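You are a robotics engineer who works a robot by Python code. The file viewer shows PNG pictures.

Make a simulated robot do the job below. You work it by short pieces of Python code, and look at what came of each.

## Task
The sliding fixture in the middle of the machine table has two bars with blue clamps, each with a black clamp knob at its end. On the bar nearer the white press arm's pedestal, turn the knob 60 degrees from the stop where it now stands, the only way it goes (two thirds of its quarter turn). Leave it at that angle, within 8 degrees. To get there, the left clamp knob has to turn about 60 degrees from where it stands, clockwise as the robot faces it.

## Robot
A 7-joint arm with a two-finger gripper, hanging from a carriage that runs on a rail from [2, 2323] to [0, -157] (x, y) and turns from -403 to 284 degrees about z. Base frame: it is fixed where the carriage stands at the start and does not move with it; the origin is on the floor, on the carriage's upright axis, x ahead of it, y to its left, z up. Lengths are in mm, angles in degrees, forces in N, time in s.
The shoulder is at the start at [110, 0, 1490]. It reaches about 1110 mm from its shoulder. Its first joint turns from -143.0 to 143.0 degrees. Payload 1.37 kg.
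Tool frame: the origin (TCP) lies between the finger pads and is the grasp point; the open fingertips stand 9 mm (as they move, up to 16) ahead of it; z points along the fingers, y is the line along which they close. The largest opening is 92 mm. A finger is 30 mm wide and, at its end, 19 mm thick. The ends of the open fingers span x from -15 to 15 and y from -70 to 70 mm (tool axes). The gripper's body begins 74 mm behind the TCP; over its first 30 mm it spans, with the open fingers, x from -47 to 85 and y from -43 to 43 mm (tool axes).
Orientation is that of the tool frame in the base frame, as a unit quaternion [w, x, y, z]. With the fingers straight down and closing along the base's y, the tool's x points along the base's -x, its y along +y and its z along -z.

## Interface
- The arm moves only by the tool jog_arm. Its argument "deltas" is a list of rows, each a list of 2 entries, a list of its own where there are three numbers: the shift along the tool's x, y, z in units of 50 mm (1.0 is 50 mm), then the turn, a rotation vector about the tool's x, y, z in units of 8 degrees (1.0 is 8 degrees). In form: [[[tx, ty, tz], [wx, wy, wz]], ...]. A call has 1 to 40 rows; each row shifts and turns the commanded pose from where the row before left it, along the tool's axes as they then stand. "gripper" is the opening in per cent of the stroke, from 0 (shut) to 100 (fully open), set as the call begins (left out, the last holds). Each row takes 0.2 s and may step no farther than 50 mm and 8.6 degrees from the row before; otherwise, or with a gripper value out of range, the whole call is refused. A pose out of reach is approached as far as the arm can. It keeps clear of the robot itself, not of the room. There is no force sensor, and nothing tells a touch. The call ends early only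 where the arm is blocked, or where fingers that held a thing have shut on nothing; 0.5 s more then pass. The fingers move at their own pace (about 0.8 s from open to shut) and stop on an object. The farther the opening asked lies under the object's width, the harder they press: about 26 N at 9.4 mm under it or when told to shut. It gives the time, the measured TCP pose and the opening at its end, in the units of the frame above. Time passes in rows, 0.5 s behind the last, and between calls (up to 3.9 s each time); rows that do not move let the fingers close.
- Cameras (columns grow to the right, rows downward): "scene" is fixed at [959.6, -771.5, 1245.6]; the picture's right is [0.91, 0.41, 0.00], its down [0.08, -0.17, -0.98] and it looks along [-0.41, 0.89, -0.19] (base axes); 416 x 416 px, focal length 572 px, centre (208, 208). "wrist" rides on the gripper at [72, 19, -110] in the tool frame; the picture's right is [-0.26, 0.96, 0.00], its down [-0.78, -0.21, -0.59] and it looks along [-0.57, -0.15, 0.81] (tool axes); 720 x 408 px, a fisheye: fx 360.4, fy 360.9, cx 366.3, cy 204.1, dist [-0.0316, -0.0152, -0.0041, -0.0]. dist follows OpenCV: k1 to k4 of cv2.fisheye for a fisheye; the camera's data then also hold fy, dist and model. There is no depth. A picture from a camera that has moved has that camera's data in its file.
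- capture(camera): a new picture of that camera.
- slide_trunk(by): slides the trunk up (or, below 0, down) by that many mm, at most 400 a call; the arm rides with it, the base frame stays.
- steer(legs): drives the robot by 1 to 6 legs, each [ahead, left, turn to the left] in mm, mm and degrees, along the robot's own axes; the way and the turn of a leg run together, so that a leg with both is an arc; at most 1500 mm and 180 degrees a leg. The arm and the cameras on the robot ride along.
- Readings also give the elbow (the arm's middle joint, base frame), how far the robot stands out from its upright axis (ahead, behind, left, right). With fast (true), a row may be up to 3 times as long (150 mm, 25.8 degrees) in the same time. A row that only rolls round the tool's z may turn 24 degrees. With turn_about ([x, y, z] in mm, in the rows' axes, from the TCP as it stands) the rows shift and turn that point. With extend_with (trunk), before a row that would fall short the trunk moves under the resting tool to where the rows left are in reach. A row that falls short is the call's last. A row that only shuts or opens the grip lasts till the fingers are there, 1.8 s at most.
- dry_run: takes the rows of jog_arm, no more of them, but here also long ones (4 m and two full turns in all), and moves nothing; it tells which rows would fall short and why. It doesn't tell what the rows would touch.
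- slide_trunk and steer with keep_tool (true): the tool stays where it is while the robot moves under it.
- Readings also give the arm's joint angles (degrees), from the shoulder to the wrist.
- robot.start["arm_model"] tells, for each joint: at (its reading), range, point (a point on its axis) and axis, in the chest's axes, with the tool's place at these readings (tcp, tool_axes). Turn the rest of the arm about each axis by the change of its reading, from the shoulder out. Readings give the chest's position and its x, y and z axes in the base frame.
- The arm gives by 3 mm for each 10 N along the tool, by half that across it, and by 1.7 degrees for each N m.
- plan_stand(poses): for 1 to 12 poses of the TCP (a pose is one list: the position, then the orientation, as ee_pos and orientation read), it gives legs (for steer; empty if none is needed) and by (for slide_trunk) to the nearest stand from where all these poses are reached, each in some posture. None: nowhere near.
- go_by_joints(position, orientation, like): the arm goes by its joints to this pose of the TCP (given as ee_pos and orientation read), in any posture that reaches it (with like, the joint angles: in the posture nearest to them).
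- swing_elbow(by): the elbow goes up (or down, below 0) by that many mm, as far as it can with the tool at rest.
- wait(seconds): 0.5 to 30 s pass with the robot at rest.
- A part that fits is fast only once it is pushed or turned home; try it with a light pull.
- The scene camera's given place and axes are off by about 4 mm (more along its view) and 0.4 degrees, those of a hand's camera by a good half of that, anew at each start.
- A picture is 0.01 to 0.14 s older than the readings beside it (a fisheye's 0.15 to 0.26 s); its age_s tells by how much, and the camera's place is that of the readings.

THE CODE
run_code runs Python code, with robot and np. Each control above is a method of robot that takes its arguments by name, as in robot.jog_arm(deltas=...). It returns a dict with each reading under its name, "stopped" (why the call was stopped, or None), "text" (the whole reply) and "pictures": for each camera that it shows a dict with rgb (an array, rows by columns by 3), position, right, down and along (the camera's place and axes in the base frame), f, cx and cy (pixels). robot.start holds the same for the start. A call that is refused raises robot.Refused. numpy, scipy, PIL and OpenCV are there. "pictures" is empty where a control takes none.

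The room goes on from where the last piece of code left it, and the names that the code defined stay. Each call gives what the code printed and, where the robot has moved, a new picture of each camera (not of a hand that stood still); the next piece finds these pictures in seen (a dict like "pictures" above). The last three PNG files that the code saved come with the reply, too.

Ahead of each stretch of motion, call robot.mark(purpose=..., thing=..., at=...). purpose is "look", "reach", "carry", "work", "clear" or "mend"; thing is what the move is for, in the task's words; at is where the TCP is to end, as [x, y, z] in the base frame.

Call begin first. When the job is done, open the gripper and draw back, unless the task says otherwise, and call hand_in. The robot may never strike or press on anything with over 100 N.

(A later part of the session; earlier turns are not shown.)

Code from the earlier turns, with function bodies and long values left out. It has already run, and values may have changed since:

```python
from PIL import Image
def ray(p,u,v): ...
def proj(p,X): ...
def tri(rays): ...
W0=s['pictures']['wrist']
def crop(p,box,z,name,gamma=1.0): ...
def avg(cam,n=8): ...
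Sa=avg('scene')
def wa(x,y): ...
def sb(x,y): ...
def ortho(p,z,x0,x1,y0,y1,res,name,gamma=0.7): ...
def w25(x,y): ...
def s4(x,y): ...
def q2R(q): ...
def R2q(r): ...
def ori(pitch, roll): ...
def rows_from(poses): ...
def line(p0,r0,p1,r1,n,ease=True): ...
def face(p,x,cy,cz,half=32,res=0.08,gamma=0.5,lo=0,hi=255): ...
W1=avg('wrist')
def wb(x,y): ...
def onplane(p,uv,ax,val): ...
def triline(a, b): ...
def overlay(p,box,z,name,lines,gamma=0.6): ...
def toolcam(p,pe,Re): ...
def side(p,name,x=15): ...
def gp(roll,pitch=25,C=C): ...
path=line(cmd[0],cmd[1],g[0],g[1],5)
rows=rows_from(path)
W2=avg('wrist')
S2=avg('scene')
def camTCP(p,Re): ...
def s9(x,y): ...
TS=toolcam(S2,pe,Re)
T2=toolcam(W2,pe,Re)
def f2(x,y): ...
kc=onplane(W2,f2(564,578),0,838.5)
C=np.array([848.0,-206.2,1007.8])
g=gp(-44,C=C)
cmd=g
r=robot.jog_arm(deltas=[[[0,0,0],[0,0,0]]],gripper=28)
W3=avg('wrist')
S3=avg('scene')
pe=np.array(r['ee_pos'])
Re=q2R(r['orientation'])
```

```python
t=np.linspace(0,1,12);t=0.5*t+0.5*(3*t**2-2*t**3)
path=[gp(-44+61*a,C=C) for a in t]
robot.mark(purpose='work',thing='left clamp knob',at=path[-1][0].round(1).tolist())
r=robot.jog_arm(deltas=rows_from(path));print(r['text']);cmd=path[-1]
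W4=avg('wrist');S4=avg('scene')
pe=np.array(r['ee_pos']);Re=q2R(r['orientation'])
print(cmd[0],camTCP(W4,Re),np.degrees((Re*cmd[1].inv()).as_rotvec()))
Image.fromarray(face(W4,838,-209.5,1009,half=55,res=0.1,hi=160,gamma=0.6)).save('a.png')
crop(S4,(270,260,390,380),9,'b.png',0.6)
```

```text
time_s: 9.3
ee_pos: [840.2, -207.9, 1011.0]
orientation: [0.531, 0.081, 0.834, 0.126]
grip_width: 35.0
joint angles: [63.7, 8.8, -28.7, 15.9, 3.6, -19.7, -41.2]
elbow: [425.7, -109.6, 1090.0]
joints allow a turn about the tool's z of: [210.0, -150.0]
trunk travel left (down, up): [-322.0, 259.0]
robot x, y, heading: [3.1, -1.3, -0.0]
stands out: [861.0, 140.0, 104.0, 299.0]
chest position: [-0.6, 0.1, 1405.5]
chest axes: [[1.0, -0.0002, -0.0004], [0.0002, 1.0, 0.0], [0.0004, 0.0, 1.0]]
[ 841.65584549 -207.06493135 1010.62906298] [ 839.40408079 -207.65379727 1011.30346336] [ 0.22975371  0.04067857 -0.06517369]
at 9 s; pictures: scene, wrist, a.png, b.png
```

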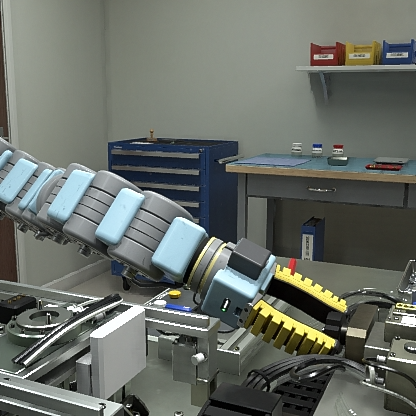

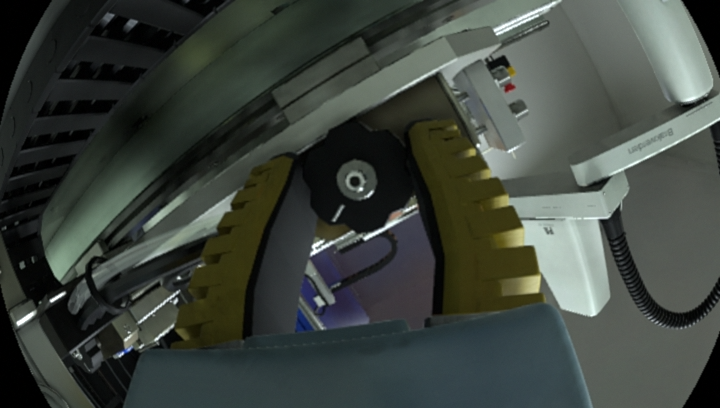

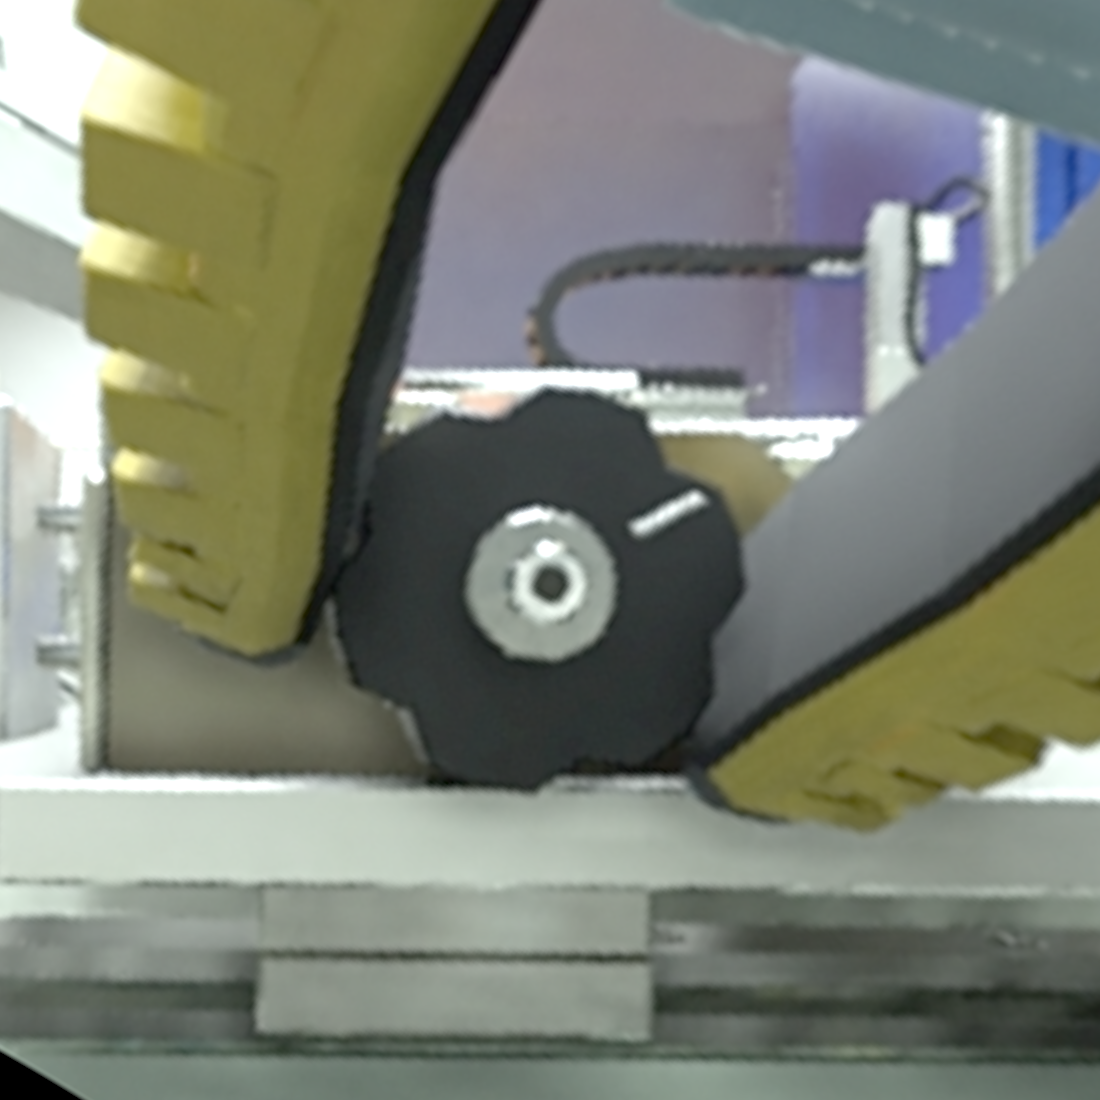

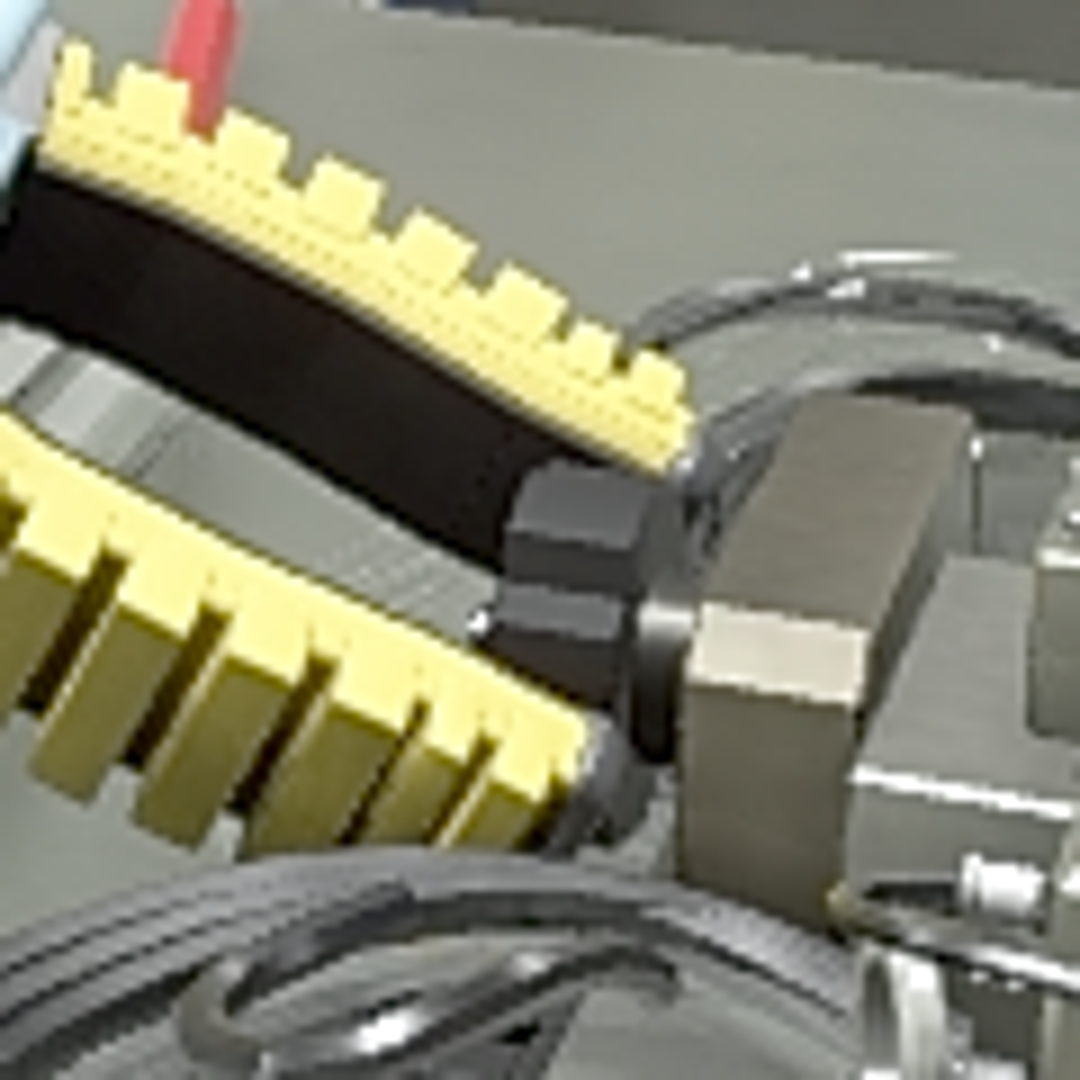

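```python
p,rr=cmd;zt=rr.apply([0,0,1])
way=[p-8*zt,p-24*zt+[0,0,2],p-40*zt+[0,4,14],p-50*zt+[0,10,36]]
end=way[-1]+[-15,10,70]
path=[cmd,cmd]+[(w,rr) for w in way]
path2=line(way[-1],rr,end,rr,3,ease=False)
print(robot.dry_run(deltas=rows_from(path+path2[1:]))['text'])
robot.mark(purpose='clear',thing='left clamp knob',at=end.round(1).tolist())
r=robot.jog_arm(deltas=rows_from(path),gripper=55);print(r['ee_pos'],r['grip_width'],r['stopped'])
if not r['stopped']:
    r=robot.jog_arm(deltas=rows_from(path2),gripper=100);print(r['text']);cmd=path2[-1]
W5=avg('wrist');S5=avg('scene')
Image.fromarray(face(W5,838,-209,1008,half=45,res=0.09,hi=160,gamma=0.6)).save('a.png')
Image.fromarray(np.hstack([np.array(crop(q,(256,270,416,416),5,'b.png',0.6)) for q in (Sa,S5)])).save('b.png')
```

```text
every row is in reach
[796.9, -202.7, 1066.5] 51.7 None
time_s: 12.0
ee_pos: [781.9, -192.5, 1135.9]
orientation: [0.53, 0.082, 0.835, 0.124]
grip_width: 91.5
joint angles: [46.4, 8.4, -29.5, 27.1, -7.6, -30.0, -34.2]
elbow: [427.4, -62.1, 1137.8]
joints allow a turn about the tool's z of: [210.0, -180.0]
trunk travel left (down, up): [-322.0, 259.0]
robot x, y, heading: [3.1, -1.3, -0.0]
stands out: [799.0, 140.0, 109.0, 286.0]
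chest position: [-1.4, -0.7, 1404.3]
chest axes: [[1.0, 0.0, 0.0], [0.0, 1.0, -0.0001], [0.0, 0.0001, 1.0]]
at 12 s; pictures: scene, wrist, a.png, b.png
```

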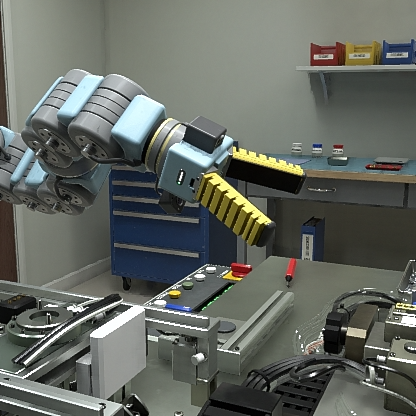

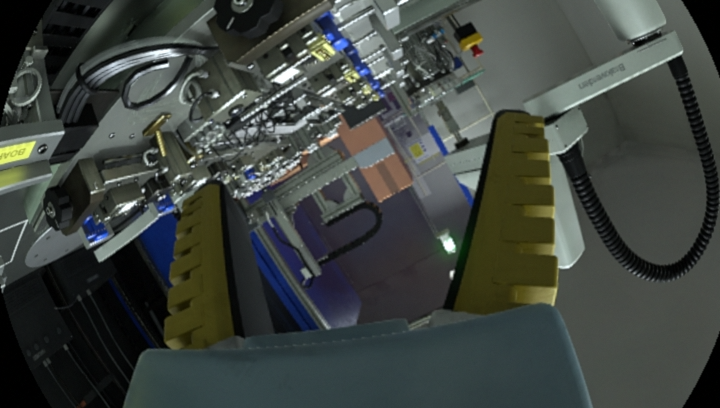

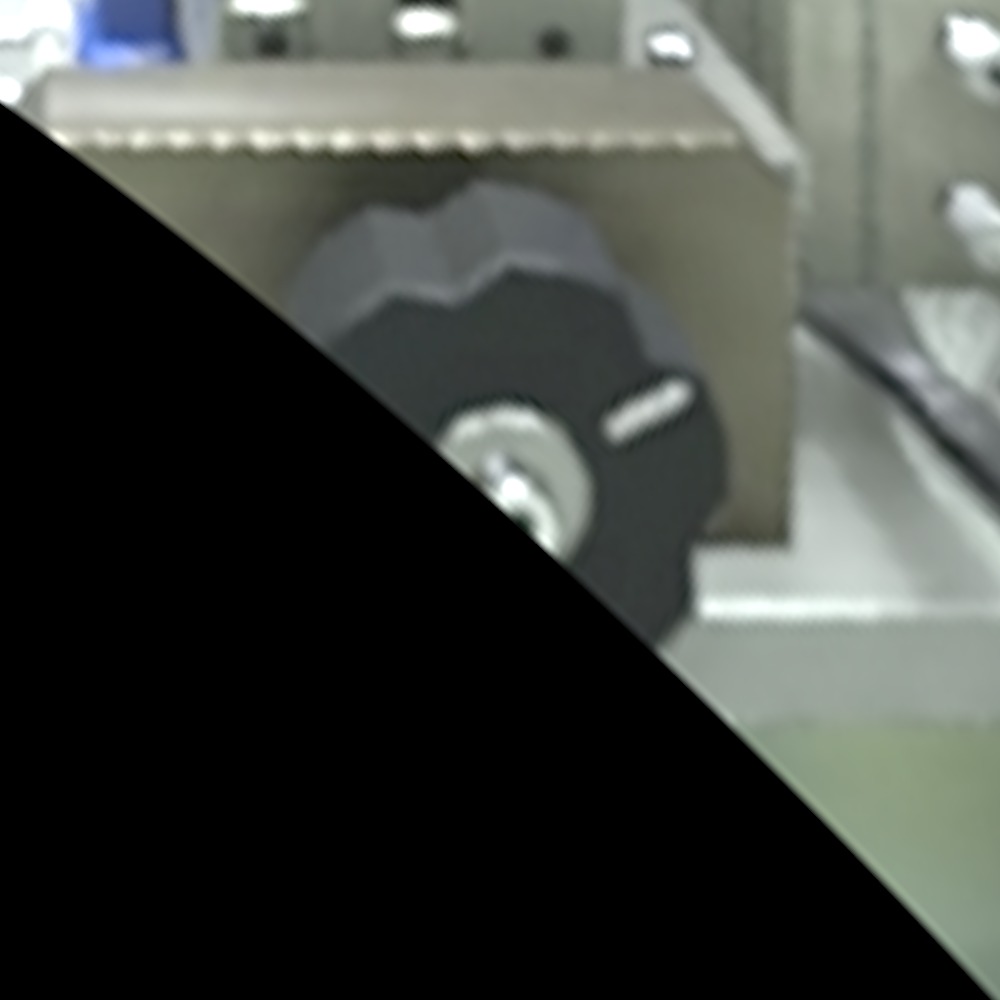

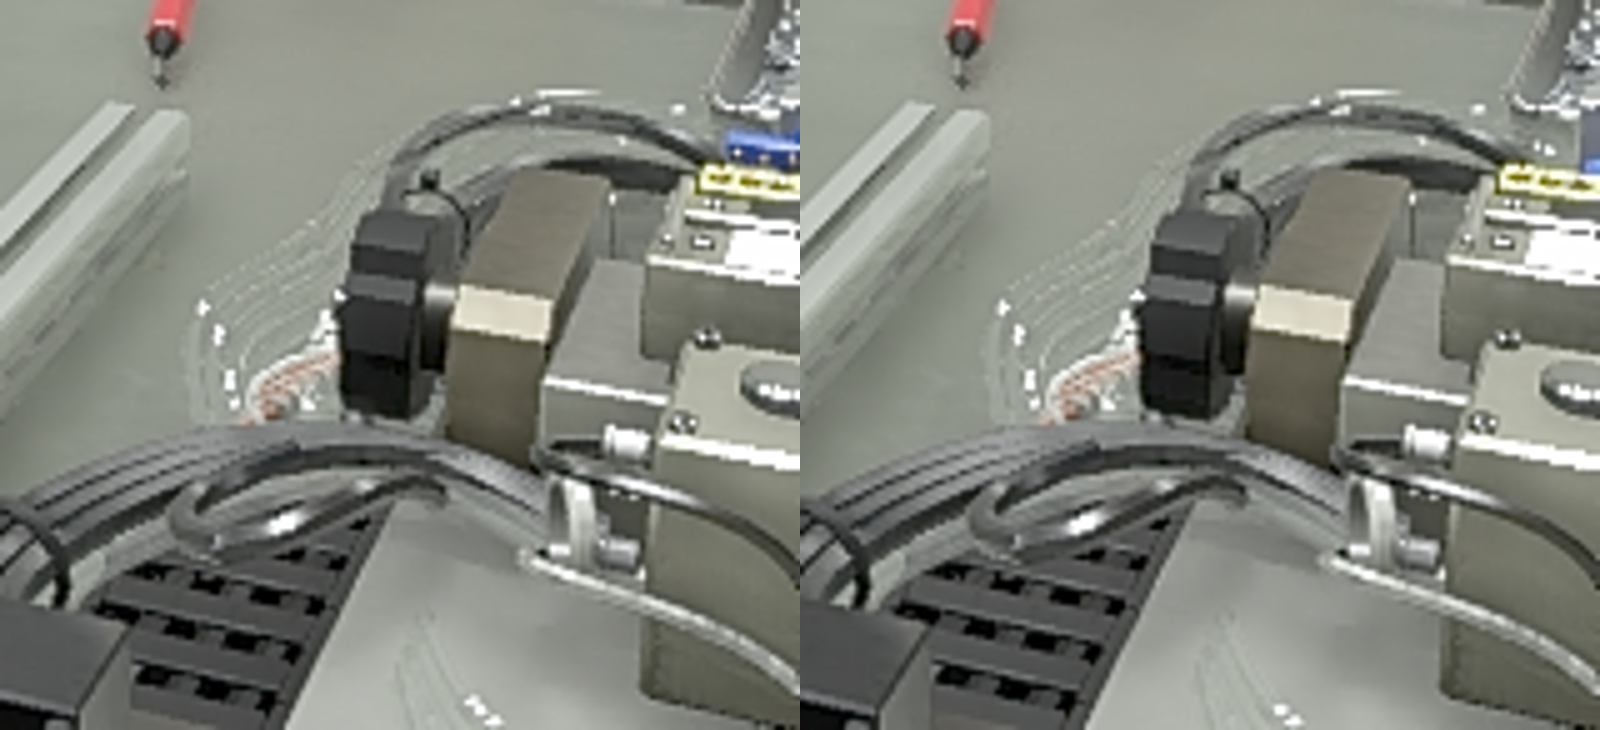

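Request:
hand_in()

```text
Handed in.
```

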